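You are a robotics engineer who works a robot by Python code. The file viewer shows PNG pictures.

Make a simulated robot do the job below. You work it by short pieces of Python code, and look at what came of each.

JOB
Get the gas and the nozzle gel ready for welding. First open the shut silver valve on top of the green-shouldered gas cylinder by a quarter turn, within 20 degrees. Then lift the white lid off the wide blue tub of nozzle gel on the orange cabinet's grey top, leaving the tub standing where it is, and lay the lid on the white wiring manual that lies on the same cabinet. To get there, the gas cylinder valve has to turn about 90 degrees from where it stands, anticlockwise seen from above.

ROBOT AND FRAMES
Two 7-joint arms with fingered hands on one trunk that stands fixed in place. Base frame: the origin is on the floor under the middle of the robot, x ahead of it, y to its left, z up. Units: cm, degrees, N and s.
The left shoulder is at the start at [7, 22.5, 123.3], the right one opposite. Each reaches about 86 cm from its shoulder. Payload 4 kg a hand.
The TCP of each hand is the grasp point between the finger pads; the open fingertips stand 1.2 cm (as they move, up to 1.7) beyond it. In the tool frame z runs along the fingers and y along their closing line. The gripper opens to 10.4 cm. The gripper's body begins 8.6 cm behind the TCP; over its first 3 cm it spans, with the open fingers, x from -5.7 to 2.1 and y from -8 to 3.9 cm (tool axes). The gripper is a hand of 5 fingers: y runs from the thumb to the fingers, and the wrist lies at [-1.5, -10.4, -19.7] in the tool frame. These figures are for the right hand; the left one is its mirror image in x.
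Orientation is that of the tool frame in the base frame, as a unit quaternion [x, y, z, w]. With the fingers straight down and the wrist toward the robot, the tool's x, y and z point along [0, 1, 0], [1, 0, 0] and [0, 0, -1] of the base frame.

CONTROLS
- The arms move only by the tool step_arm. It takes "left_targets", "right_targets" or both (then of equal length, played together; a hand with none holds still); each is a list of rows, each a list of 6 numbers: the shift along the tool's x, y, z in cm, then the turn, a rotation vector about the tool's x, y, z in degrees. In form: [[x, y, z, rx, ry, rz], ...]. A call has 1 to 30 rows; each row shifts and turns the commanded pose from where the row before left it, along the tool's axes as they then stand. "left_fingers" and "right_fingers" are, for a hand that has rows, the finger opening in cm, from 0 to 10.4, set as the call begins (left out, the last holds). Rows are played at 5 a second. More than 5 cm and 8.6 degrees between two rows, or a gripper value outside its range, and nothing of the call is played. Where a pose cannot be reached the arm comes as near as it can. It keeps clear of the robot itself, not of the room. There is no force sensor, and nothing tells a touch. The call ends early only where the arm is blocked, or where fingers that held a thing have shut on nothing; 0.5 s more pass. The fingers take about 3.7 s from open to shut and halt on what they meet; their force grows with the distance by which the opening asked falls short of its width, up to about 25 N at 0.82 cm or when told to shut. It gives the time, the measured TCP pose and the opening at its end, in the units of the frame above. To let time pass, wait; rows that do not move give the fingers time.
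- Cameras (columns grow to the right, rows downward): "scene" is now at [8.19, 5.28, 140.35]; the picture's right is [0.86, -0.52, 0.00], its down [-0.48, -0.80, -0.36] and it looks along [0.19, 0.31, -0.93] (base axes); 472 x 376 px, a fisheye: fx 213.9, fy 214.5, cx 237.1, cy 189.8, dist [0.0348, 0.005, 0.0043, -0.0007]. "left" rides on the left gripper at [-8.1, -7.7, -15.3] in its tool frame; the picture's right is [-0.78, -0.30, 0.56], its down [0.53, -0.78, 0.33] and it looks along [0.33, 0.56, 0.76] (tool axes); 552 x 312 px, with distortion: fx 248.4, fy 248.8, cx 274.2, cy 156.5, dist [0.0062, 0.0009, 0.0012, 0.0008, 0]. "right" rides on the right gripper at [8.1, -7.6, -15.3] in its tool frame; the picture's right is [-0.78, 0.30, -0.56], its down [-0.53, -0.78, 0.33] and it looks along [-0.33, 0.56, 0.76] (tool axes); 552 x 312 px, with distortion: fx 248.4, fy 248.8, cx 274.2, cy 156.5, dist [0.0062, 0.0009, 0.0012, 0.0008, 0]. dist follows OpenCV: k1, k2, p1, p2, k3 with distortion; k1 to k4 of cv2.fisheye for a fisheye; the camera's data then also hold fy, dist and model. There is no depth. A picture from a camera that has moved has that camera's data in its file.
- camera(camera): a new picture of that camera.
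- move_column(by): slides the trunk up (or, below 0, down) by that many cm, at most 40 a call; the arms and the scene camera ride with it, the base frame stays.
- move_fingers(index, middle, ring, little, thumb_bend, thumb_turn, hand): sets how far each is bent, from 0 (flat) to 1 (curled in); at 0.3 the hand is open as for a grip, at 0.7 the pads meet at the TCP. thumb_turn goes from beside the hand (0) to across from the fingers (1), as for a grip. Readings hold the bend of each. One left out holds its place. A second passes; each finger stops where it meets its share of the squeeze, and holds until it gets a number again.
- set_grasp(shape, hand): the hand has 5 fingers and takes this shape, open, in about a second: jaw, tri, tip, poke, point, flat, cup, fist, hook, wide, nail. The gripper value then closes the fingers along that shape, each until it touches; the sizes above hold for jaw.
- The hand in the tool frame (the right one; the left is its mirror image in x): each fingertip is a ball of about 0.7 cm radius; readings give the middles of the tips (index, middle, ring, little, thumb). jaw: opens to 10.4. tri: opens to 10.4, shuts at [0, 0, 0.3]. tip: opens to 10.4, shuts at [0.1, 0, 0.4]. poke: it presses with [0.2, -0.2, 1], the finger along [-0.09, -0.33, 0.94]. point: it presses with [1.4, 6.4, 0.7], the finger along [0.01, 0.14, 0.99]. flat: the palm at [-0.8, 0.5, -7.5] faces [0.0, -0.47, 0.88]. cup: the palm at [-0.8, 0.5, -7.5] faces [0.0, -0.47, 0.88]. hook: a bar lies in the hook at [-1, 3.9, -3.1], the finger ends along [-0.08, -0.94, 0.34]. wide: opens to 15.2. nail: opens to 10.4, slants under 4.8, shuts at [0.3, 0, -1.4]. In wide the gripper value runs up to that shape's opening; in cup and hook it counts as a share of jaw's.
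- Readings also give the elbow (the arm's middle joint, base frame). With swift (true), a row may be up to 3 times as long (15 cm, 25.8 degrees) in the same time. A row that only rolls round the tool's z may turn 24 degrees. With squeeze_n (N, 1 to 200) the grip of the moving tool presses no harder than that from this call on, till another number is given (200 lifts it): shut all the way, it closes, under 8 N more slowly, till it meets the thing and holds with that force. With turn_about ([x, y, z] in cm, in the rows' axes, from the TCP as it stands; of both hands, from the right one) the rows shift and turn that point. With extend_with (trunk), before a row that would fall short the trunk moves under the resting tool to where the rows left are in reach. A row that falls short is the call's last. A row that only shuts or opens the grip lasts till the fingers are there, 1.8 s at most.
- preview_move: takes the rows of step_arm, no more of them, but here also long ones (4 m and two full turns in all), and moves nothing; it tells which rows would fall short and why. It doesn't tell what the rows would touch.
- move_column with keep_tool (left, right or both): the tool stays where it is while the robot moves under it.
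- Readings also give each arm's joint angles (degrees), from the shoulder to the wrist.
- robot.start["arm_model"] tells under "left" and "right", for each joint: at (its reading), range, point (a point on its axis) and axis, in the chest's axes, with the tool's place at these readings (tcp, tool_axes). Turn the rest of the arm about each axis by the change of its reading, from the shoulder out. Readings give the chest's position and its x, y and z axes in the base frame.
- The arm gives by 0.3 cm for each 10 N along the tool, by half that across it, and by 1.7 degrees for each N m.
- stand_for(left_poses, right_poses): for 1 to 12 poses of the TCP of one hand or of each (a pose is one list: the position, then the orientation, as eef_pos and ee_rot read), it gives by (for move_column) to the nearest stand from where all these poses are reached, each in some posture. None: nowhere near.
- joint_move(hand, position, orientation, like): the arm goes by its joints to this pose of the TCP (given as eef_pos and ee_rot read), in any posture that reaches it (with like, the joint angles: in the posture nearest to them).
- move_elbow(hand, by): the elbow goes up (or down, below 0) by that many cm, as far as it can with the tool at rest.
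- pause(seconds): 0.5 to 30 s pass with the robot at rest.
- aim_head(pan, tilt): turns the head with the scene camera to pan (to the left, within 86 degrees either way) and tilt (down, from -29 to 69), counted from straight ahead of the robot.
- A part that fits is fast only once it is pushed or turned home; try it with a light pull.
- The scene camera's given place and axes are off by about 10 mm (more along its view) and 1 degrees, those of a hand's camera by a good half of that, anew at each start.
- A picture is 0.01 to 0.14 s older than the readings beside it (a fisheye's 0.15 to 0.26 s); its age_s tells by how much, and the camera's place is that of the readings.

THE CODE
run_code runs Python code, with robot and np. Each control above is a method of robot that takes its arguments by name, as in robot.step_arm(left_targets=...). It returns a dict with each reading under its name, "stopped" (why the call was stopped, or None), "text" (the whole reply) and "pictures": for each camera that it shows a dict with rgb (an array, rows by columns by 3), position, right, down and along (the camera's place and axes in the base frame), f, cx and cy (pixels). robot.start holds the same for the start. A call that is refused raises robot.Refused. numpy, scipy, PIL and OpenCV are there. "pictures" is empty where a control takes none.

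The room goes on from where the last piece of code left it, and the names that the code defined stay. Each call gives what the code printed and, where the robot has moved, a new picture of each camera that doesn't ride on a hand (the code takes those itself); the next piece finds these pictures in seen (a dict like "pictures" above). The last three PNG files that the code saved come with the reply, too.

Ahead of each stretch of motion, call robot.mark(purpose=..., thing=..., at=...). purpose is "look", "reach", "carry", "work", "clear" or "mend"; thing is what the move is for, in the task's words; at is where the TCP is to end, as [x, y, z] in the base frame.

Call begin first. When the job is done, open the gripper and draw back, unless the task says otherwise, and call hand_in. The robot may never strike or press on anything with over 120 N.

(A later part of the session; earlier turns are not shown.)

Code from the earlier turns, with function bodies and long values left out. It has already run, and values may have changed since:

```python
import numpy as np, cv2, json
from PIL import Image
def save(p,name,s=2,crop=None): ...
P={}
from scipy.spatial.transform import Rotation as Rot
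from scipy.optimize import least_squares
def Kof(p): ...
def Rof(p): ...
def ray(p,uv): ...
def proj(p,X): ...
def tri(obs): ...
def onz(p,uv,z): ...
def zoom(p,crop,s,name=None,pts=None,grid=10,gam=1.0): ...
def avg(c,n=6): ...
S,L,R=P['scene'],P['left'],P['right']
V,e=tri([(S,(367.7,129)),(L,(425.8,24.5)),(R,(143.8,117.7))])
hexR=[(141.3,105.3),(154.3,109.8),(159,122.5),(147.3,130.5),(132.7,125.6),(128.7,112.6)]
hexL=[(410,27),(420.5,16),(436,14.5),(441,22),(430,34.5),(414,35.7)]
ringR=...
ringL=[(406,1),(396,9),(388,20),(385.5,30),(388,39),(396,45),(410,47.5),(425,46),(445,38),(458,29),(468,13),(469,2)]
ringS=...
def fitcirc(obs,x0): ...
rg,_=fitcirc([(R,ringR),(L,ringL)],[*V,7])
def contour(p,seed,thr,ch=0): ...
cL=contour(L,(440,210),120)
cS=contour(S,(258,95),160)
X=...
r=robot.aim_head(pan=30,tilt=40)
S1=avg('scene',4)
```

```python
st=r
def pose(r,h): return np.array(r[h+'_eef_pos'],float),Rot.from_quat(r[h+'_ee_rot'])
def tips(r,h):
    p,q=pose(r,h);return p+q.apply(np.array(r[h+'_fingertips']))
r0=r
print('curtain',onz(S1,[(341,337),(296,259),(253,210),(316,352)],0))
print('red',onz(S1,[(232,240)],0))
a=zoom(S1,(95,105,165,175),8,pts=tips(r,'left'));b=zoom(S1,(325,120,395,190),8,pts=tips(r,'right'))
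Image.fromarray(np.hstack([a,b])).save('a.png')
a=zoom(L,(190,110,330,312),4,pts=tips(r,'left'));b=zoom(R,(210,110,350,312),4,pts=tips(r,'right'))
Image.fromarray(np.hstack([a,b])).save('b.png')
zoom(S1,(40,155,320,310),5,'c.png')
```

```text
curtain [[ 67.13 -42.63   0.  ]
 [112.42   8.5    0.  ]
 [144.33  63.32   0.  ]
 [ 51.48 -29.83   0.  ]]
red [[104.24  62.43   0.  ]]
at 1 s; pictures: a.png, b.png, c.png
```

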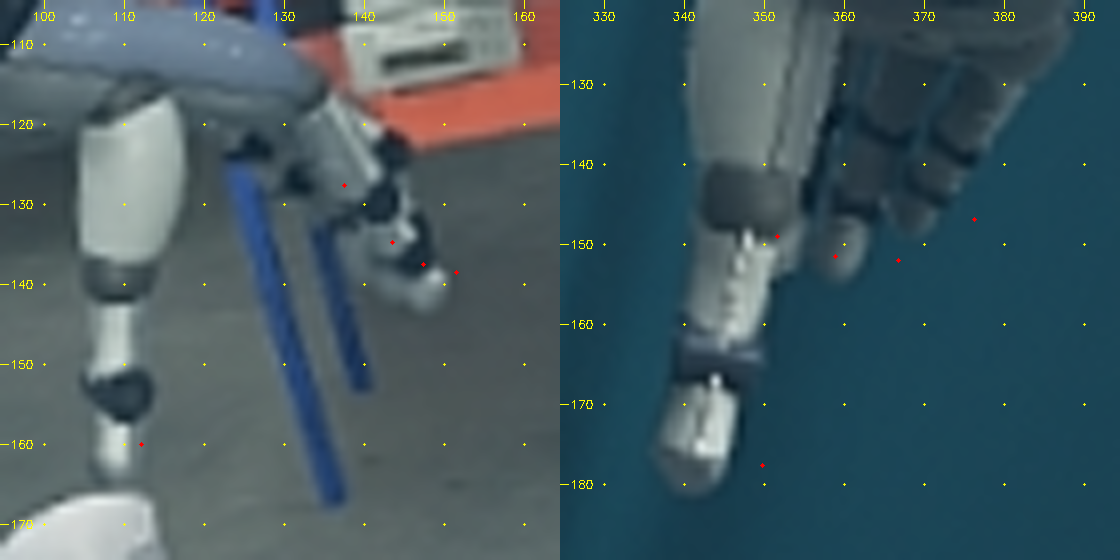

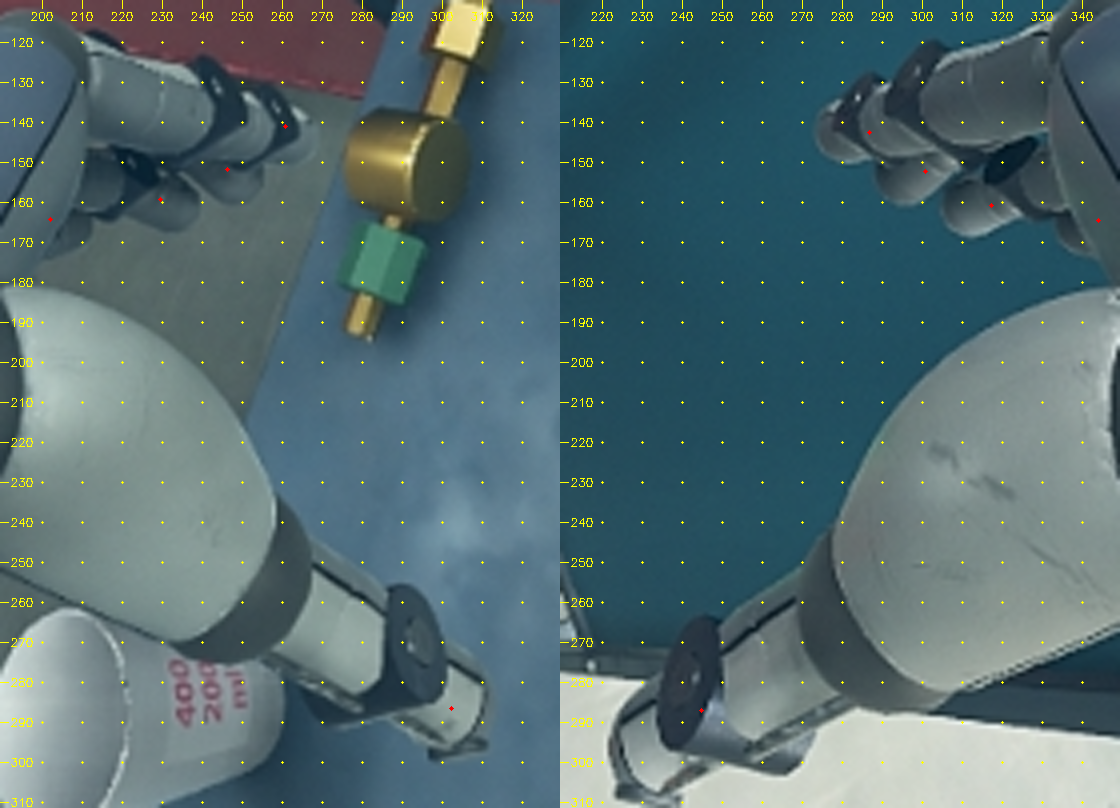

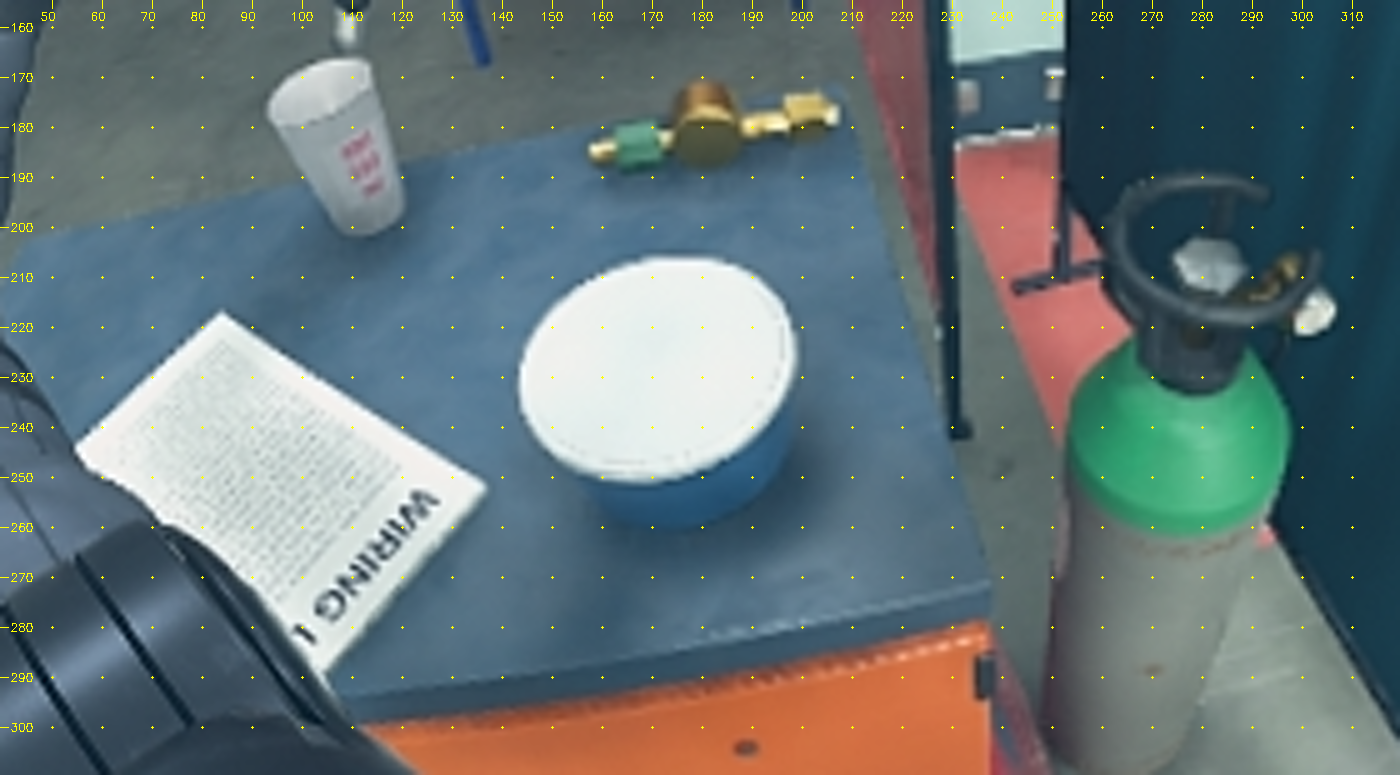

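```python
views={'S':('scene',S),'S1':('scene',S1),'L':('left',L),'R':('right',R)}
tl,tr=tips(r0,'left'),tips(r0,'right')
known=[('S1',tl[4],(108.5,162.3),1),('S1',tl[0],(147.7,140.5),1),('S1',tr[4],(341,177.3),1),('S1',tr[2],(359.5,151.3),1),('S1',tr[3],(368,145.5),1),('S',tr[4],(453.5,125),1.5),
('L',tl[0],(261.7,143.7),1.5),('L',tl[1],(248,153.5),1.5),('L',tl[2],(231.5,160),1.5),('L',tl[4],(302,289),3),
('R',tr[0],(281,143.5),1.5),('R',tr[1],(295.5,153.8),1.5),('R',tr[2],(312.5,161.5),1.5),('R',tr[4],(233,298),3)]
pts={'valve':{'S':(367.7,129),'L':(425.8,24.5),'R':(143.8,117.7),'S1':(281.3,207)},
'man1':{'S':(214.7,106.3),'L':(430.5,304),'S1':(137,251.7)},
'man2':{'S':(170.6,63),'S1':(84,217)},
'green':{'S':(266.3,55.3),'L':(285,175),'S1':(167.2,183.6)},
'body':{'S':(281,57),'L':(291,150.5),'S1':(181,179.6)},
'nut':{'S':(302,63),'L':(305,118),'S1':(201,177.5)},
'hole':{'S':(243.5,174.3),'S1':(188.7,304.2)},
'corner':{'S':(304.7,162.7),'S1':(237.7,270.5)},
'foot':{'S':(321.5,119),'S1':(242.5,212),'R':(100.5,50.5)},
'foot2':{'S1':(233.5,240.7),'R':(75.3,99)},
}
cS1=contour(S1,(170,228),165)
circs={'lid':({'L':cL[::6],'S':cS[::4],'S1':cS1[::4]},[37,38,99,8]),
 'ring':({'L':ringL,'R':ringR,'S':ringS},[70.7,17.7,91.4,7.2])}
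cams=['scene','left','right']
def corr(p,c):
    q=dict(p);Rm=Rof(p);q['position']=p['position']+Rm@c[:3]
    Rn=Rm@Rot.from_rotvec(np.radians(c[3:])).as_matrix()
    q['right'],q['down'],q['along']=Rn.T;return q
CAL={c:np.zeros(6) for c in cams}
def BA(verbose=True):
    names=list(pts);cn=list(circs)
    X0=[tri([(corr(views[v][1],CAL[views[v][0]]),u) for v,u in pts[n].items()])[0] for n in names]
    x0=np.r_[np.concatenate([CAL[c] for c in cams]),np.ravel(X0),np.ravel([circs[n][1] for n in cn])]
    sg=np.r_[.7,.7,1.2,.7,.7,.7,[.4,.4,.7,.4,.4,.4]*2]
    def res(x,det=False):
        vw={v:corr(p,x[6*cams.index(c):][:6]) for v,(c,p) in views.items()}
        out=[x[:18]/sg];D={}
        for v,X,u,s in known: out.append((proj(vw[v],X)-u)/s);D.setdefault('known',[]).append(out[-1]*s)
        for i,n in enumerate(names):
            for v,u in pts[n].items(): out.append((proj(vw[v],x[18+3*i:][:3])-u)/.7);D.setdefault(n,[]).append(out[-1]*.7)
        o=18+3*len(names)
        for i,n in enumerate(cn):
            c=x[o+4*i:][:4]
            for v,u in circs[n][0].items():
                out.append((np.linalg.norm(onz(vw[v],u,c[2])[:,:2]-c[:2],axis=1)-c[3])/.2);D.setdefault(n,[]).append(out[-1]*.2)
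        return D if det else np.concatenate(out)
    s=least_squares(res,x0,loss='soft_l1');x=s.x;D=res(x,True)
    sd=np.sqrt(np.diag(np.linalg.pinv(s.jac.T@s.jac)))
    W={}
    for i,c in enumerate(cams): CAL[c]=x[6*i:][:6];print(c,CAL[c])
    for i,n in enumerate(names): W[n]=x[18+3*i:][:3];print(n,W[n],'sd',sd[18+3*i:][:3],'res',np.abs(np.concatenate(D[n])).max().round(2))
    o=18+3*len(names)
    for i,n in enumerate(cn): W[n]=x[o+4*i:][:4];print(n,W[n],'sd',sd[o+4*i:][:4],'res',np.abs(np.concatenate(D[n])).max().round(2))
    if verbose: print(np.array(D['known']).T)
    return W
W=BA()
def C(v): return corr(views[v][1],CAL[views[v][0]])
```

```text
scene [ 1.3  -0.13 -0.96 -0.2   0.32  0.47]
left [-0.08 -0.3  -0.35 -0.49 -0.08 -0.19]
right [ 0.48 -0.18  0.79 -0.22  0.18 -0.15]
valve [71.76 17.14 88.06] sd [0.49 0.19 0.56] res 0.44
man1 [26.52 44.66 95.06] sd [0.2  0.25 0.48] res 0.59
man2 [24.42 76.93 93.08] sd [1.04 5.38 3.73] res 0.08
green [53.94 56.91 96.42] sd [0.46 0.45 0.64] res 0.38
body [58.12 53.57 96.57] sd [0.5  0.4  0.61] res 0.68
nut [63.39 47.89 96.17] sd [0.53 0.34 0.58] res 0.71
hole [24.85 26.01 84.66] sd [0.86 1.36 3.55] res 0.05
corner [37.15 16.83 94.8 ] sd [1.27 0.65 2.34] res 0.05
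foot [141.48  70.56  -4.53] sd [5.09 2.83 6.36] res 0.31
foot2 [110.09  62.36  -8.99] sd [3.63 2.45 6.68] res 0.06
lid [ 36.35  37.51 101.11   7.85] sd [0.19 0.17 0.31 0.05] res 0.29
ring [71.99 17.14 90.03  7.42] sd [0.44 0.17 0.46 0.07] res 0.38
[[-0.21 -1.04 -1.65 -1.54 -0.79 -1.44  0.65 -0.04 -0.06  0.82 -0.08  0.09  0.14  0.97]
 [-0.5  -0.37 -0.2   0.16  0.83 -0.76 -1.15 -0.49  0.13 -3.13 -0.16 -0.4   0.74 -1.93]]
at 1 s; pictures: none, as the robot has not moved
```

```python
from scipy.spatial.transform import Slerp
from scipy.interpolate import CubicSpline
R0=Rot.from_matrix(np.array([[0,1,0],[1,0,0],[0,0,-1.]]).T)
def yawR(a): return Rot.from_euler('z',a,degrees=True)*R0
cmd={h:pose(r0,h) for h in('left','right')}
def rows_from(start,poses):
    p,q=start;rows=[]
    for p2,q2 in poses:
        rows.append([*map(float,q.inv().apply(np.array(p2)-p)),*map(float,np.degrees((q.inv()*q2).as_rotvec()))]);p,q=np.array(p2),q2
    return rows
def ease(n):
    w=np.minimum(np.minimum(np.arange(n)+.7,np.arange(n)[::-1]+.7),2.5);return np.cumsum(w)/w.sum()
def path(start,end,n,ctrl=()):
    cp=[np.array(start[0],float)]+[np.array(c,float) for c in ctrl]+[np.array(end[0],float)]
    sl=Slerp([0,1],Rot.concatenate([start[1],end[1]]));out=[]
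    for t in ease(n):
        t=min(t,1);b=cp
        while len(b)>1: b=[(1-t)*b[i]+t*b[i+1] for i in range(len(b)-1)]
        out.append((b[0],sl(t)))
    return out
def show(r,hs=('left',)):
    print('t',r['time_s'],'stopped',r['stopped'],'chest',r['chest position'])
    for h in hs:
        p,q=pose(r,h);print(h,p,'cmd',cmd[h][0],'rot err(base)',np.degrees((q*cmd[h][1].inv()).as_rotvec()),'w',r[h+'_width'],'elbow',r[h+'_elbow'],'\n  j',r[h+'_joint angles'],'bend',r[h+'_bend'],'\n  tips',r[h+'_fingertips'])
def go(left=None,right=None,**kw):
    global last
    a={}
    for h,ps in(('left',left),('right',right)):
        if ps is not None: a[h+'_targets']=rows_from(cmd[h],ps)
    r=robot.step_arm(**a,**kw);last=r
    for h,ps in(('left',left),('right',right)):
        if ps is not None: cmd[h]=(np.array(ps[-1][0],float),ps[-1][1])
    if r['stopped']: print(r['text'])
    show(r,[h for h,ps in(('left',left),('right',right)) if ps is not None]);return r
Vg=np.array([71.5,17.3,88.2])
p1=path(cmd['left'],(Vg+[0,0,12],yawR(-45)),18,[(60,27,118)])
p2=path(p1[-1],(Vg,yawR(-45)),4)
p3=[(Vg,yawR(a)) for a in(-20,10,30,50)]
pv=robot.preview_move(left_targets=rows_from(cmd['left'],p1+p2+p3));print({k:v for k,v in pv.items()})
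for z in (93.5,94.5,95.5):
    X=onz(C('S1'),[(156,252),(162,257),(172,260),(184,257.5),(192,251)],z);print(z,np.linalg.norm(X[:,:2]-W['lid'][:2],axis=1))
print(onz(C('S1'),[(137,251.7),(84,217),(54.5,244.5),(104,288)],95.06))
print(onz(C('S1'),[(237.7,270.5),(208,172),(45,203),(110,294),(112,197)],94.4))
```

```text
{'stopped': None, 'text': 'every row is in reach\nleft fingertips at the last pose, as now bent (base frame): [[75.6, 21.3, 88.0], [74.4, 22.5, 87.9], [73.1, 23.6, 88.3], [71.8, 24.4, 90.2], [67.6, 12.7, 88.1]]', 'every row is in reach': '', 'left fingertips at the last pose, as now bent (base frame)': [[75.6, 21.3, 88.0], [74.4, 22.5, 87.9], [73.1, 23.6, 88.3], [71.8, 24.4, 90.2], [67.6, 12.7, 88.1]], 'pictures': {}}
93.5 [6.72 6.26 6.1  6.01 5.92]
94.5 [6.73 6.59 6.7  6.69 6.47]
95.5 [6.84 6.98 7.31 7.36 7.05]
[[26.56 44.43 95.06]
 [23.99 74.19 95.06]
 [ 9.09 73.05 95.06]
 [12.34 43.77 95.06]]
[[ 37.33  16.93  94.4 ]
 [ 69.68  49.21  94.4 ]
 [ 15.73 103.39  94.4 ]
 [ 12.34  41.44  94.4 ]
 [ 37.73  73.94  94.4 ]]
at 1 s; pictures: scene
```

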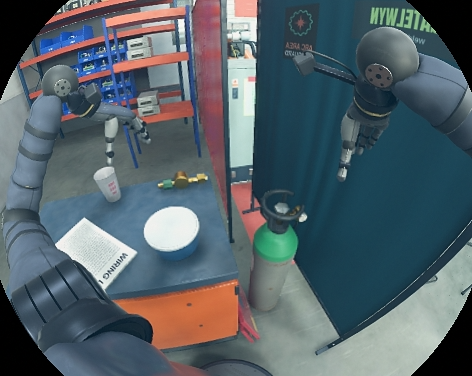

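```python
AM=robot.start['arm_model']
def fk(h,q,chest=(-0.06,-0.02,123.2)):
    m=AM[h];Rm=np.eye(3);t=np.zeros(3);J=[]
    for i in range(7):
        a=np.array(m['axis'][i]);a/=np.linalg.norm(a);p=np.array(m['point'][i]);J.append(Rm@p+t+chest)
        Ri=Rot.from_rotvec(a*np.radians(q[i]-m['at'][i])).as_matrix()
        t=Rm@(p-Ri@p)+t;Rm=Rm@Ri
    return Rm@np.array(m['tcp'])+t+chest,Rot.from_matrix(Rm@np.array(m['tool_axes']).T),np.array(J)
def ik(h,P_,q0,chest=(-0.06,-0.02,123.2),ez=None):
    lo,hi=np.array(AM[h]['range']).T;q0=np.clip(q0,lo+.1,hi-.1)
    def res(q):
        p,r,J=fk(h,q,chest)
        return np.r_[p-P_[0],np.degrees((r*P_[1].inv()).as_rotvec())*.5,(q-q0)*.003,0 if ez is None else (J[3,2]-ez)*.1]
    s=least_squares(res,q0,bounds=(lo,hi),max_nfev=60);return s.x,np.linalg.norm(s.fun[:6]),fk(h,s.x,chest)[2]
q=np.array(r0['left_joint angles'])
for i,P_ in enumerate(p1+p2+p3):
    q,e,J=ik('left',P_,q)
    if i%2: print(P_[0],q.round(0),round(e,2),'elbow',J[3],'wrist',J[5])
```

```text
[ 39.93  45.16 121.73] [-17.  84.  58. 114.  90. -95.  17.] 0.0 elbow [  7.45  55.45 121.28] wrist [ 29.56  47.14 141.46]
[ 45.3   40.32 120.23] [-24.  95.  52. 113.  94. -79.  19.] 0.0 elbow [  9.76  55.21 126.66] wrist [ 35.18  43.31 139.97]
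[ 50.32  35.83 118.31] [-33. 106.  50. 109.  97. -66.  18.] 0.0 elbow [ 13.62  53.79 131.35] wrist [ 40.54  39.8  138.04]
[ 54.98  31.67 115.96] [-42. 116.  51. 103. 101. -56.  15.] 0.0 elbow [ 18.42  51.47 134.1 ] wrist [ 45.64  36.59 135.69]
[ 59.29  27.87 113.18] [-51. 125.  54.  95. 105. -49.   9.] 0.0 elbow [ 23.35  48.69 134.82] wrist [ 50.48  33.68 132.91]
[ 63.24  24.4  109.98] [-61. 132.  57.  87. 109. -44.   1.] 0.0 elbow [ 27.94  45.68 133.76] wrist [ 55.05  31.06 129.71]
[ 66.83  21.28 106.35] [-66. 142.  54.  76. 121. -39. -12.] 0.0 elbow [ 31.97  41.64 133.07] wrist [ 59.34  28.72 126.08]
[ 70.07  18.51 102.3 ] [-66. 147.  44.  74. 137. -30. -27.] 2.91 elbow [ 33.47  39.25 133.48] wrist [ 60.17  27.76 122.52]
[ 71.5  17.3 100.2] [-66. 147.  42.  76. 141. -26. -32.] 5.28 elbow [ 33.47  39.3  133.42] wrist [ 59.54  27.74 121.1 ]
[71.5 17.3 94.2] [-66. 147.  35.  81. 148. -17. -39.] 7.83 elbow [ 33.44  39.46 133.24] wrist [ 57.48  28.46 116.93]
[71.5 17.3 88.2] [-66. 147.  30.  85. 160. -10. -51.] 11.11 elbow [ 33.4   39.59 133.1 ] wrist [ 55.34  29.25 113.7 ]
[71.5 17.3 88.2] [-66. 147.  35.  93.  57. -30.  96.] 11.67 elbow [ 33.43  39.47 133.22] wrist [ 52.89  24.77 113.98]
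[71.5 17.3 88.2] [-66. 147.  39.  95.  67. -51. 121.] 15.36 elbow [ 33.46  39.36 133.34] wrist [ 52.66  22.55 115.63]
at 1 s; pictures: none, as the robot has not moved
```

```python
rng=np.random.default_rng(0)
def sols(h,P_,n=25,chest=(-0.06,-0.02,123.2)):
    lo,hi=np.array(AM[h]['range']).T;o=[]
    for k in range(n):
        q,e,J=ik(h,P_,lo+(hi-lo)*rng.uniform(.1,.9,7),chest)
        if e<.2:o.append((q,J))
    return sorted(o,key=lambda a:a[1][3,2])
for P_ in (p2[-1],p3[-1]):
    for q,J in sols('left',P_): print(q.round(0),J[3])
    print()
```

```text
[  53.    2.    4.   47. -154.   75.  130.] [ 34.33  23.61 104.78]
[ 53.   3.   2.  47.  28. -75. -50.] [ 34.32  24.01 104.78]
[ 53.   6.  -7.  47.  36. -73. -46.] [ 34.24  25.88 104.93]
[  53.   10.  -15.   47. -137.   70.  137.] [ 34.25  27.42 105.29]
[ 54.  11. -19.  47.  46. -69. -42.] [ 34.29  28.1  105.55]
[ 54.  12. -21.  47.  48. -69. -41.] [ 34.31  28.52 105.73]
[ 55.  14. -25.  47.  51. -67. -40.] [ 34.36  29.34 106.12]
[ 57.  17. -36.  47.  60. -64. -37.] [ 34.55  30.97 107.18]
[ 57.  17. -36.  47.  60. -63. -37.] [ 34.56  31.04 107.24]
[ 71. -19.  78.  47. -36. -72. -81.] [ 37.1   13.5  113.15]
[ 78. -19.  97.  47. 130.  68.  94.] [ 37.94  13.35 116.31]
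[ 84. -18. 112.  47. -62. -63. -90.] [ 38.6   14.03 118.95]
[  94.   16. -147.   47.   -3.   30.  118.] [ 38.95  30.58 123.88]
[  94.   16. -147.   47.   -3.   30.  118.] [ 38.95  30.58 123.89]
[ 94. -10. 147.  47. -92. -49. -94.] [ 39.67  18.07 123.94]
[ 94. -10. 147.  47.  88.  49.  86.] [ 39.67  18.07 123.94]

[ 52.  -5. -17.  48. -23. -84.  65.] [ 33.97  18.8  104.57]
[ 53.  -3. -24.  49. -17. -85.  68.] [ 34.32  20.06 104.88]
[ 53.  -3. -24.  49. -17. -85.  68.] [ 34.36  20.18 104.92]
[ 54.  -1. -28.  48. -13. -86.  70.] [ 34.57  20.85 105.17]
[ 52. -19.  15.  49. -53. -75.  54.] [ 32.75  12.22 105.3 ]
[  52.  -20.   17.   49.  125.   75. -127.] [ 32.7   11.73 105.52]
[ 55.   1. -33.  49.  -8. -86.  72.] [ 34.91  21.85 105.64]
[ 53. -22.  23.  49. -60. -73.  52.] [ 32.63  10.77 106.04]
[  53.  -23.   25.   48.  118.   72. -129.] [ 32.62  10.35 106.32]
[ 63.   8. -59.  48.  16. -86.  84.] [ 36.65  25.59 109.11]
[ 67.  11. -71.  48.  27. -84.  89.] [ 37.45  26.62 111.23]
[  68.   11.  -73.   49. -151.   83.  -90.] [ 37.54  26.74 111.52]
[ 71.  11. -82.  48.  36. -81.  93.] [ 38.05  27.09 113.09]
[ 74.  12. -88.  49.  42. -80.  95.] [ 38.41  27.21 114.35]
[ 79.  11. -99.  49.  51. -76.  98.] [ 38.94  27.07 116.43]
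[ 79.  11. -99.  49.  51. -76.  98.] [ 38.96  27.06 116.51]
[  82.   11. -107.   49.   57.  -74.  100.] [ 39.26  26.74 117.87]
[  83.   10. -109.   48.   59.  -73.  101.] [ 39.35  26.59 118.31]
[  88.    8. -123.   49. -109.   67.  -77.] [ 39.75  25.42 120.77]
at 1 s; pictures: none, as the robot has not moved
```

```python
robot.mark(purpose="reach",thing="gas cylinder valve",at=[71.5,17.3,88.2])
r=robot.set_grasp(shape='tri',hand='left');show(r)
p1=path(cmd['left'],(Vg+[0,0,13],yawR(-45)),17,[(62,25,118)])
r=go(left=p1,left_fingers=7.0)
r2=r
views['L2']=('left',avg('left',4));views['R2']=('right',avg('right',4));views['S2']=('scene',avg('scene',4))
save(views['L2'][1],'a.png');save(views['R2'][1],'b.png');save(views['S2'][1],'c.png',3)
```

```text
t 2.2 stopped None chest [-0.07, -0.03, 123.2]
left [ 37.21  47.61 122.3 ] cmd [ 37.22  47.61 122.3 ] rot err(base) [0. 0. 0.] w 10.24 elbow [6.88, 55.17, 119.15] 
  j [-14.3, 79.7, 62.3, 114.3, 88.4, -102.2, 15.5] bend [0.31, 0.3, 0.92, 0.92, 0.3, 0.97] 
  tips [[-0.81, 5.75, 0.23], [0.87, 5.88, 0.38], [2.58, -0.77, -4.97], [3.71, -0.94, -5.63], [-0.04, -5.88, 0.21]]
t 7.4 stopped None chest [-0.06, -0.03, 123.23]
left [ 71.42  17.02 101.15] cmd [ 71.5  17.3 101.2] rot err(base) [-0.19  0.17 -0.33] w 6.97 elbow [36.08, 33.28, 112.69] 
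  j [66.7, 21.3, -38.8, 56.4, 63.5, -75.4, -27.0] bend [0.43, 0.43, 0.95, 0.96, 0.43, 0.99] 
  tips [[-0.89, 4.24, 0.39], [0.9, 4.15, 0.39], [2.49, -0.75, -5.54], [3.64, -0.77, -6.26], [-0.07, -4.29, 0.27]]
at 7 s; pictures: scene, a.png, b.png, c.png
```

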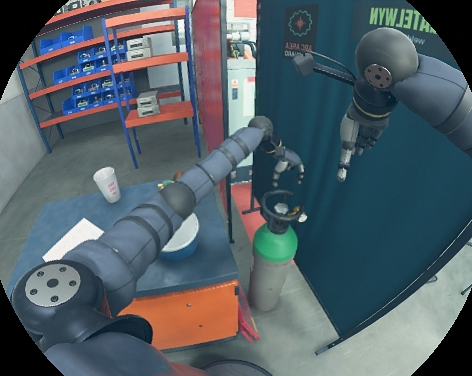

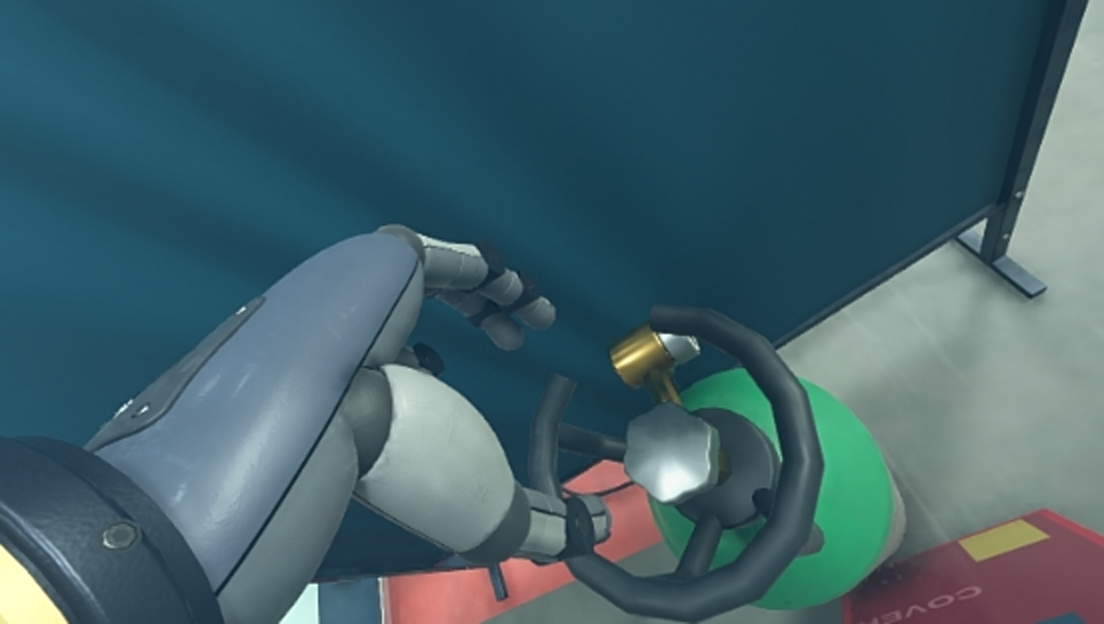

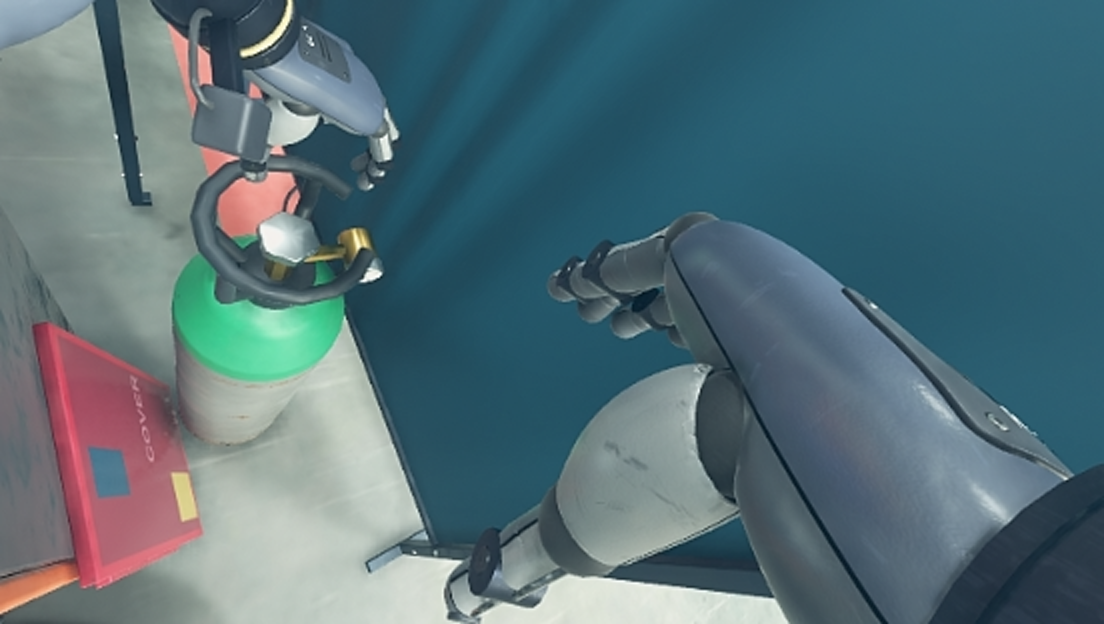

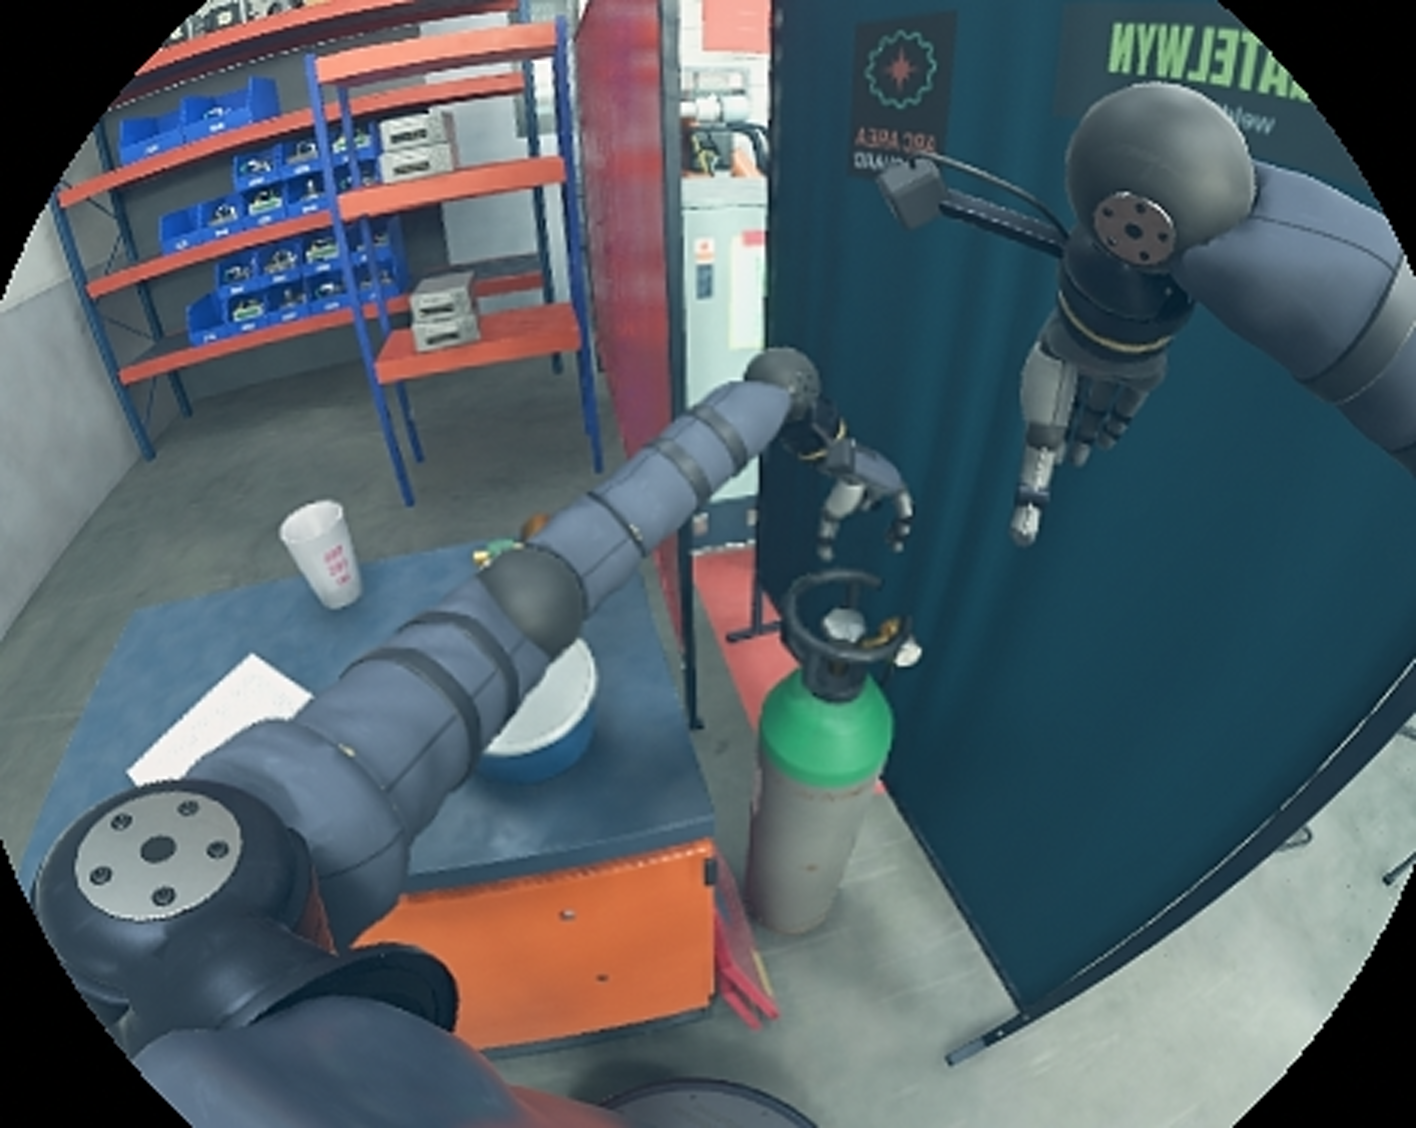

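```python
t2=tips(r2,'left')
zoom(C('L2'),(235,135,425,312),6,'a.png',pts=np.r_[t2,[W['valve']]],gam=.8)
zoom(C('R2'),(100,50,210,150),8,'b.png',pts=np.r_[t2,[W['valve']]],gam=.8)
a=zoom(C('S2'),(255,155,320,220),9,pts=np.r_[t2,[W['valve']]],gam=.8);b=zoom(C('L2'),(305,195,370,260),9,gam=.8)
Image.fromarray(np.hstack([a,b])).save('c.png')
```

```text
at 7 s; pictures: a.png, b.png, c.png
```

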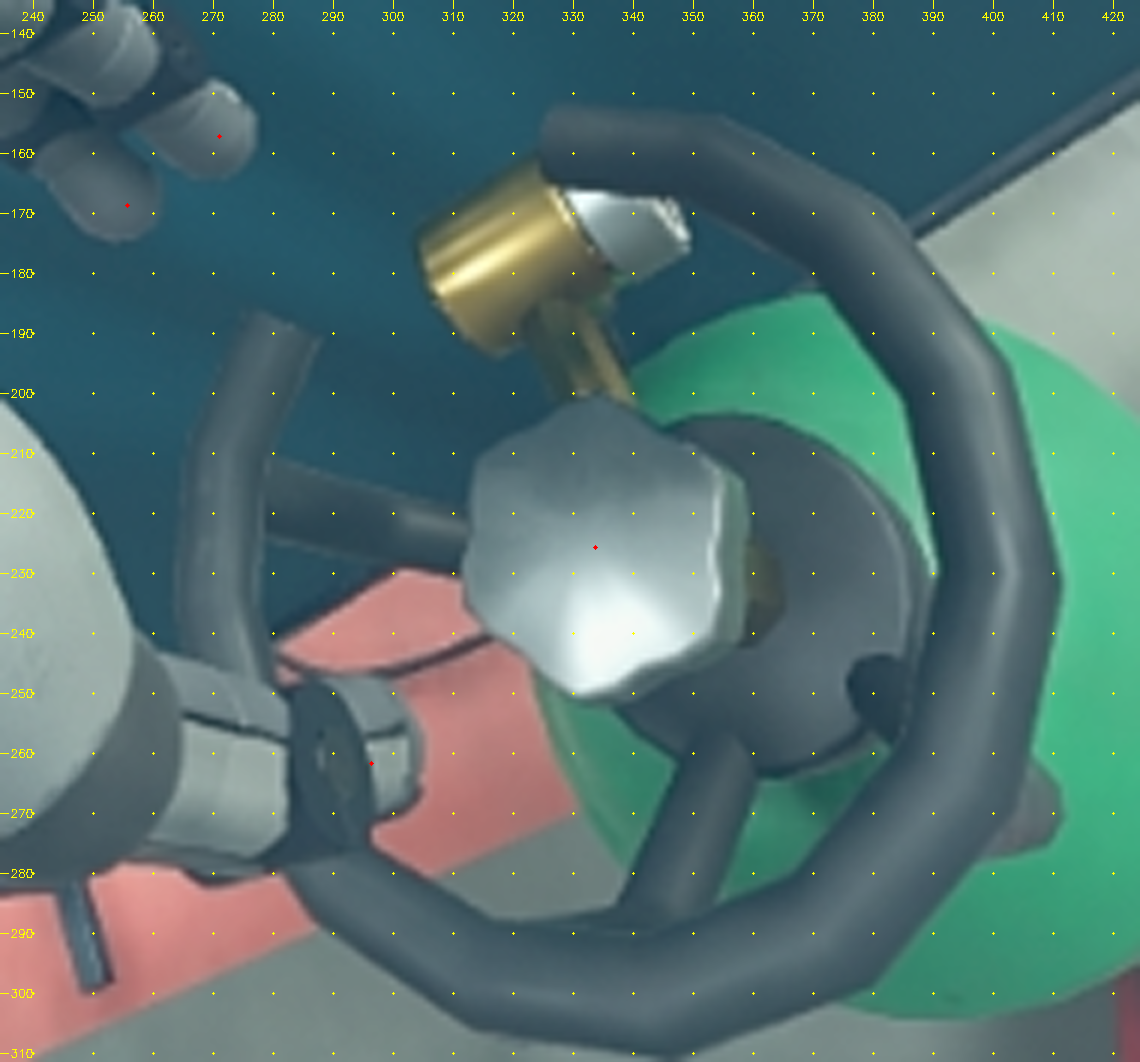

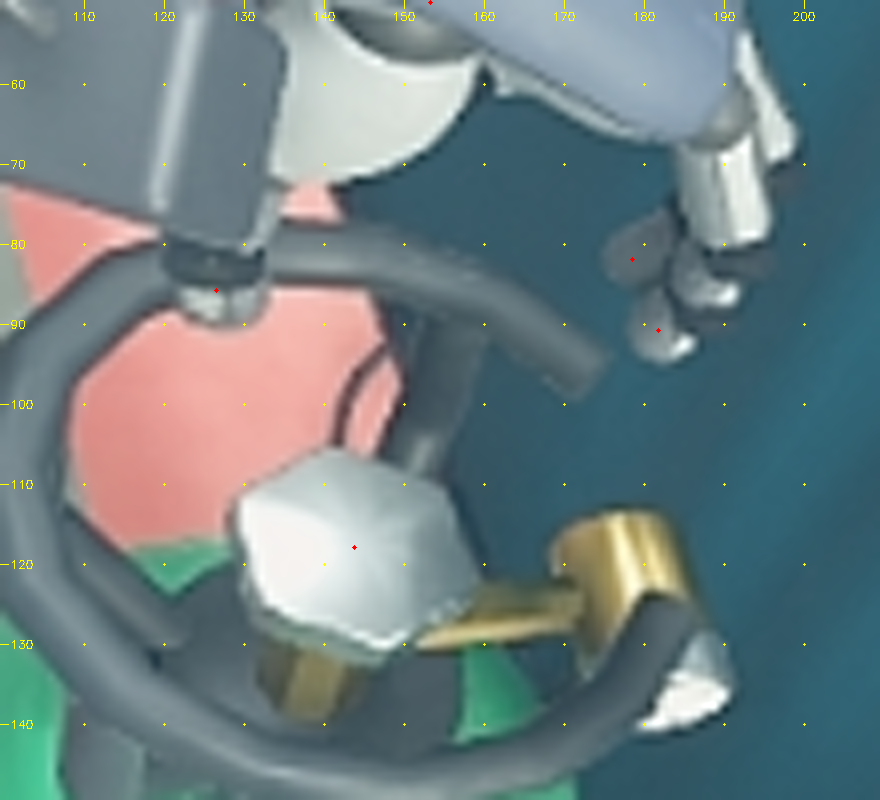

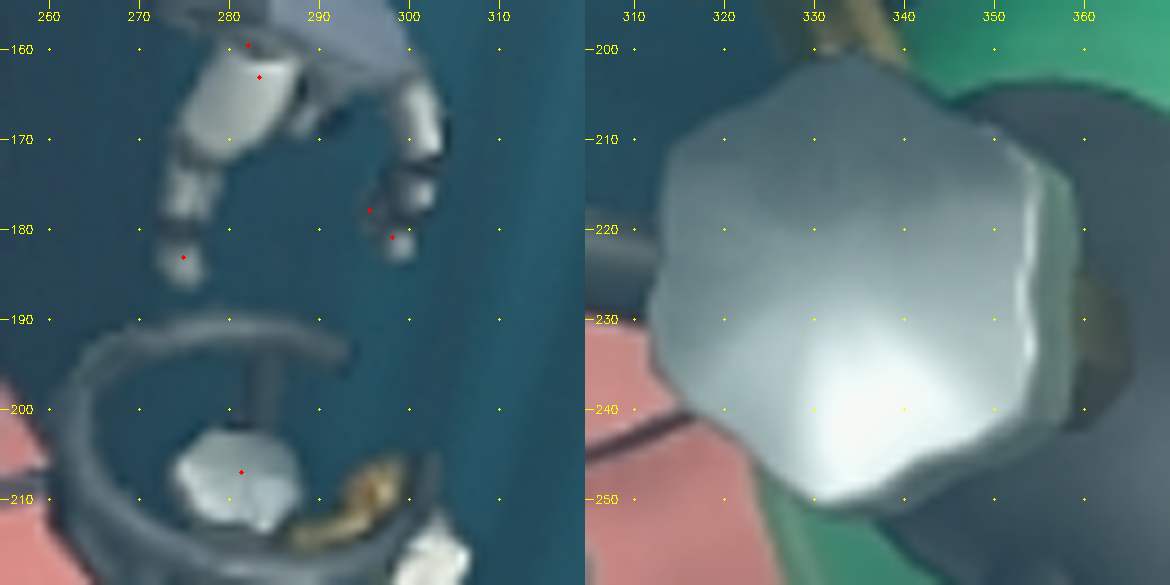

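```python
known+=[('L2',t2[0],(270,157),1),('L2',t2[1],(254,167.5),1),('R2',t2[0],(182.3,90.8),1),('R2',t2[1],(178.8,81.8),1),('R2',t2[4],(127,85.8),1),('S2',t2[4],(274.8,184),1),('S2',t2[0],(298.7,181.3),1)]
hexL2=[(334,200.3),(354,211.5),(354,238),(332,250.5),(311.7,235.5),(314,210.5)]
pts['valve']['L2']=(333.3,224.2)
ringL2=[(326,158.5),(350,160.5),(375,174),(394,198),(401,230),(395,262),(374,289),(346,300),(315,297),(289,280),(271,238),(272,210),(281,189)]
circs['ring'][0]['L2']=ringL2
pts['end1']={'L2':(281.5,188.5),'R':(173.5,96.5),'S':(385,122.5),'S1':(292.7,193.5)}
pts['end2']={'L2':(325.3,158),'R':(183.3,124.7),'S':(388.3,137.5)}
W=BA(False);V=W['valve']
for v,h in(('L2',hexL2),('R',hexR)):
    X=onz(C(v),h,V[2]);c=X.mean(0);an=np.degrees(np.arctan2(*(X-c)[:,1::-1].T));print(c,np.linalg.norm(X-c,axis=1),an,(an%60).mean())
X=onz(C('L2'),(354,238),V[2])
for d in(.8,1,1.2,1.5):print(d,proj(C('L2'),X-[0,0,d]))
print('reg',tri([(C('L2'),(320,178)),(C('R'),(177,122.5)),(C('L'),(435,9))]))
```

```text
scene [ 1.15 -0.11 -1.   -0.13  0.47  0.49]
left [-0.05 -0.14 -0.39 -0.22  0.05 -0.28]
right [ 0.43 -0.16  0.64 -0.17  0.3  -0.31]
valve [71.58 16.99 88.45] sd [0.25 0.09 0.41] res 0.62
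man1 [26.53 44.5  95.3 ] sd [0.15 0.2  0.43] res 0.56
man2 [24.61 77.37 92.83] sd [1.04 5.36 3.71] res 0.01
green [53.7  56.54 96.84] sd [0.41 0.38 0.57] res 0.43
body [57.86 53.24 96.97] sd [0.45 0.33 0.55] res 0.69
nut [63.11 47.62 96.55] sd [0.47 0.26 0.52] res 0.7
hole [24.9  26.06 84.66] sd [0.85 1.34 3.49] res 0.04
corner [37.08 16.82 95.  ] sd [1.23 0.63 2.27] res 0.04
foot [139.29  69.08  -1.4 ] sd [3.65 2.07 4.84] res 0.34
foot2 [108.91  61.24  -6.49] sd [2.64 1.9  5.3 ] res 0.02
end1 [78.62 15.04 90.7 ] sd [0.42 0.09 0.54] res 0.29
end2 [73.95 10.01 90.9 ] sd [0.3  0.11 0.46] res 0.32
lid [ 36.27  37.4  101.35   7.81] sd [0.14 0.13 0.26 0.04] res 0.32
ring [71.63 17.04 90.55  7.39] sd [0.21 0.08 0.29 0.05] res 0.35
[71.69 16.95 88.45] [2.76 2.88 2.83 2.9  2.98 2.88] [ -75.03 -132.26  167.82  107.     46.49  -14.58] 46.57576581982723
[71.62 17.05 88.45] [2.83 2.91 2.92 2.9  2.92 2.86] [  42.61  -10.14  -72.43 -136.68  167.38  107.69] 46.405654298676204
0.8 [356.24 238.62]
1 [356.78 238.78]
1.2 [357.31 238.93]
1.5 [358.1  239.16]
reg (array([77.27, 11.51, 84.35]), [array([-0.2 ,  0.47]), array([0.14, 0.1 ]), array([ 0.17, -0.13])])
at 7 s; pictures: none, as the robot has not moved
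```

```python
Vg=np.array([71.66,17.15,88.0])
robot.mark(purpose="reach",thing="gas cylinder valve",at=Vg.tolist())
r=robot.move_elbow(hand='left',by=6);show(r)
p2=path(cmd['left'],(Vg,yawR(-43.5)),8,[Vg+[0,0,6]])
print(robot.preview_move(left_targets=rows_from(cmd['left'],p2+[(Vg,yawR(a)) for a in(-20,10,30,55)]))['text'])
r=go(left=p2);r3=r
views['L3']=('left',avg('left',4));views['R3']=('right',avg('right',4))
t3=tips(r,'left');print(t3)
zoom(C('L3'),(180,80,400,290),5,'a.png',pts=np.r_[t3,[V]],gam=.8)
zoom(C('R3'),(80,55,200,165),8,'b.png',pts=np.r_[t3,[V]],gam=.8)
```

```text
t 8.6 stopped None chest [-0.08, -0.03, 123.17]
left [ 71.43  17.06 101.18] cmd [ 71.5  17.3 101.2] rot err(base) [-0.15  0.06 -0.23] w 6.97 elbow [36.35, 36.64, 118.05] 
  j [79.0, 29.1, -70.5, 56.5, 88.1, -61.6, -23.1] bend [0.43, 0.43, 0.95, 0.96, 0.43, 0.99] 
  tips [[-0.89, 4.24, 0.39], [0.9, 4.15, 0.39], [2.49, -0.75, -5.54], [3.64, -0.77, -6.26], [-0.07, -4.29, 0.27]]
every row is in reach
left fingertips at the last pose, as now bent (base frame): [[74.7, 20.0, 87.6], [73.2, 21.1, 87.6], [69.1, 18.0, 93.5], [68.1, 18.6, 94.2], [69.1, 13.6, 87.7]]
t 10.6 stopped None chest [-0.05, -0.05, 123.18]
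left [71.68 17.13 87.92] cmd [71.66 17.15 88.  ] rot err(base) [-0.06 -0.15 -0.24] w 6.97 elbow [35.73, 34.55, 112.27] 
  j [67.8, 24.6, -71.3, 47.3, 87.3, -49.4, -30.8] bend [0.43, 0.43, 0.95, 0.96, 0.43, 0.99] 
  tips [[-0.89, 4.24, 0.39], [0.9, 4.15, 0.39], [2.49, -0.75, -5.54], [3.64, -0.77, -6.26], [-0.07, -4.29, 0.27]]
[[74.13 13.56 87.54]
 [75.3  14.91 87.54]
 [72.85 19.45 93.46]
 [73.62 20.3  94.18]
 [68.53 20.05 87.64]]
at 11 s; pictures: scene, a.png, b.png
```

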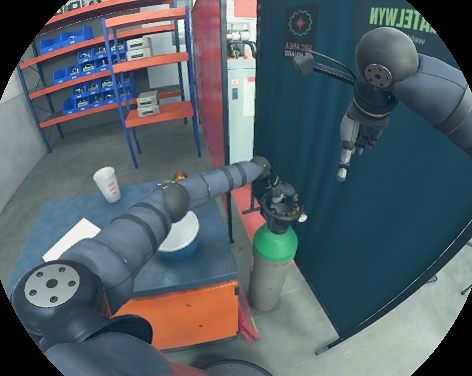

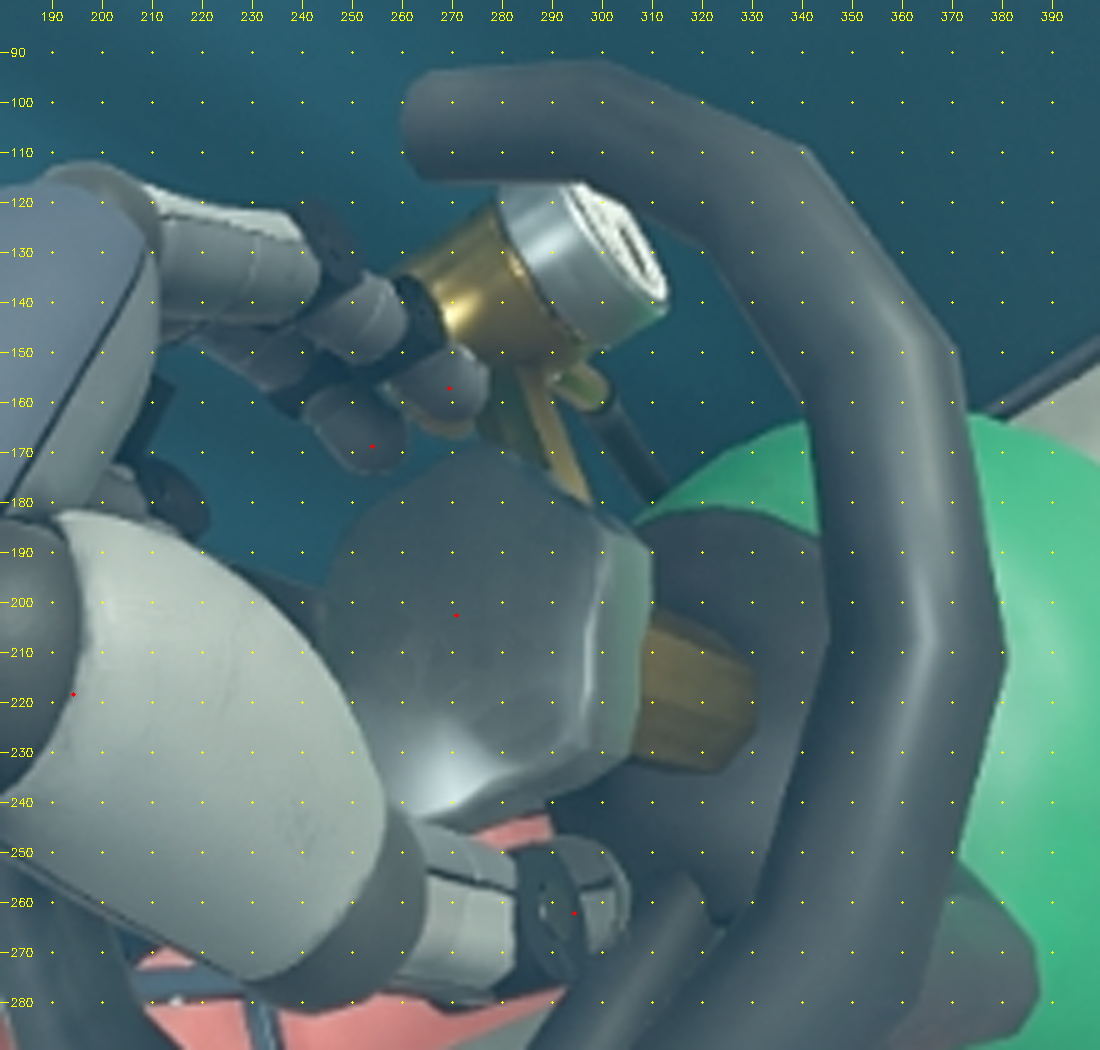

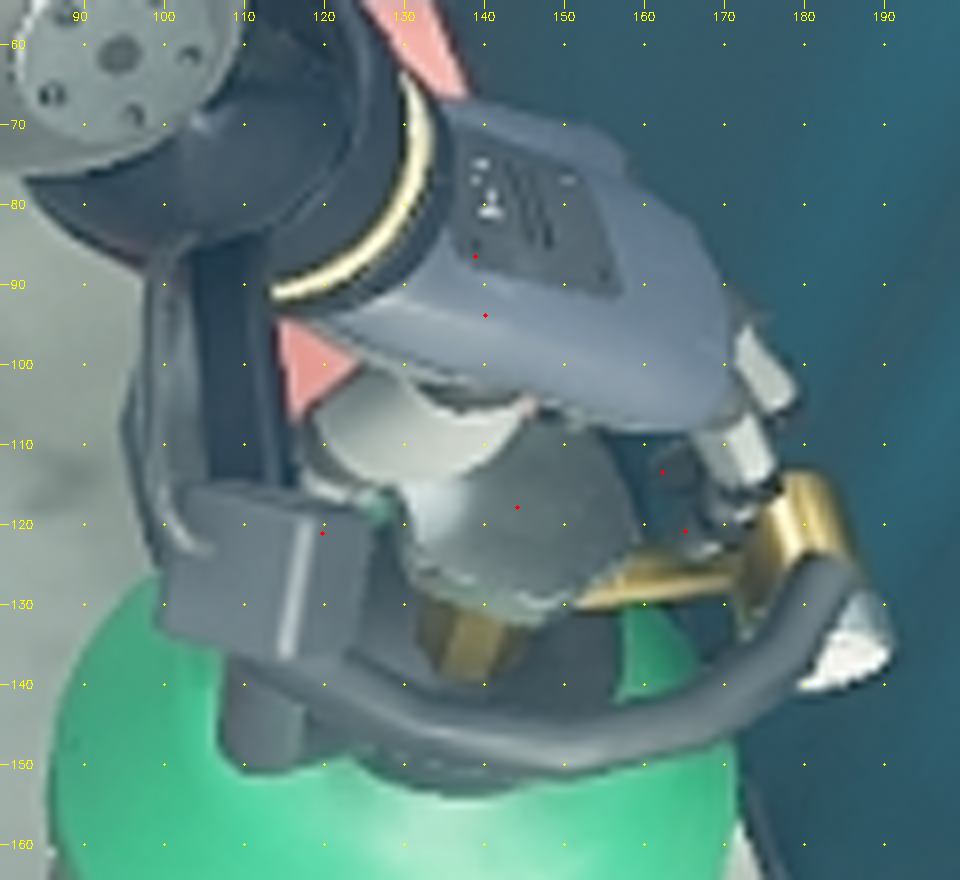

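```python
r=go(left=[cmd['left']],left_fingers=3.5);r4=r
views['L4']=('left',avg('left',4))
t4=tips(r,'left');print(t4)
zoom(C('L4'),(180,80,400,290),5,'a.png',pts=np.r_[t4,[V]],gam=.8)
```

```text
t 11.9 stopped None chest [-0.09, -0.03, 123.18]
left [71.65 17.25 87.96] cmd [71.66 17.15 88.  ] rot err(base) [-0.06 -0.15 -0.09] w 4.28 elbow [35.81, 34.56, 112.42] 
  j [67.9, 24.8, -71.3, 47.4, 87.2, -49.5, -30.5] bend [0.53, 0.53, 0.99, 1.0, 0.55, 1.0] 
  tips [[-0.91, 3.02, 0.39], [0.95, 2.87, 0.25], [2.51, -0.69, -6.07], [3.57, -0.67, -6.73], [-0.1, -3.31, 0.34]]
[[73.21 14.51 87.58]
 [74.38 15.96 87.72]
 [72.86 19.55 94.03]
 [73.61 20.3  94.69]
 [69.18 19.46 87.61]]
at 12 s; pictures: scene, a.png
```

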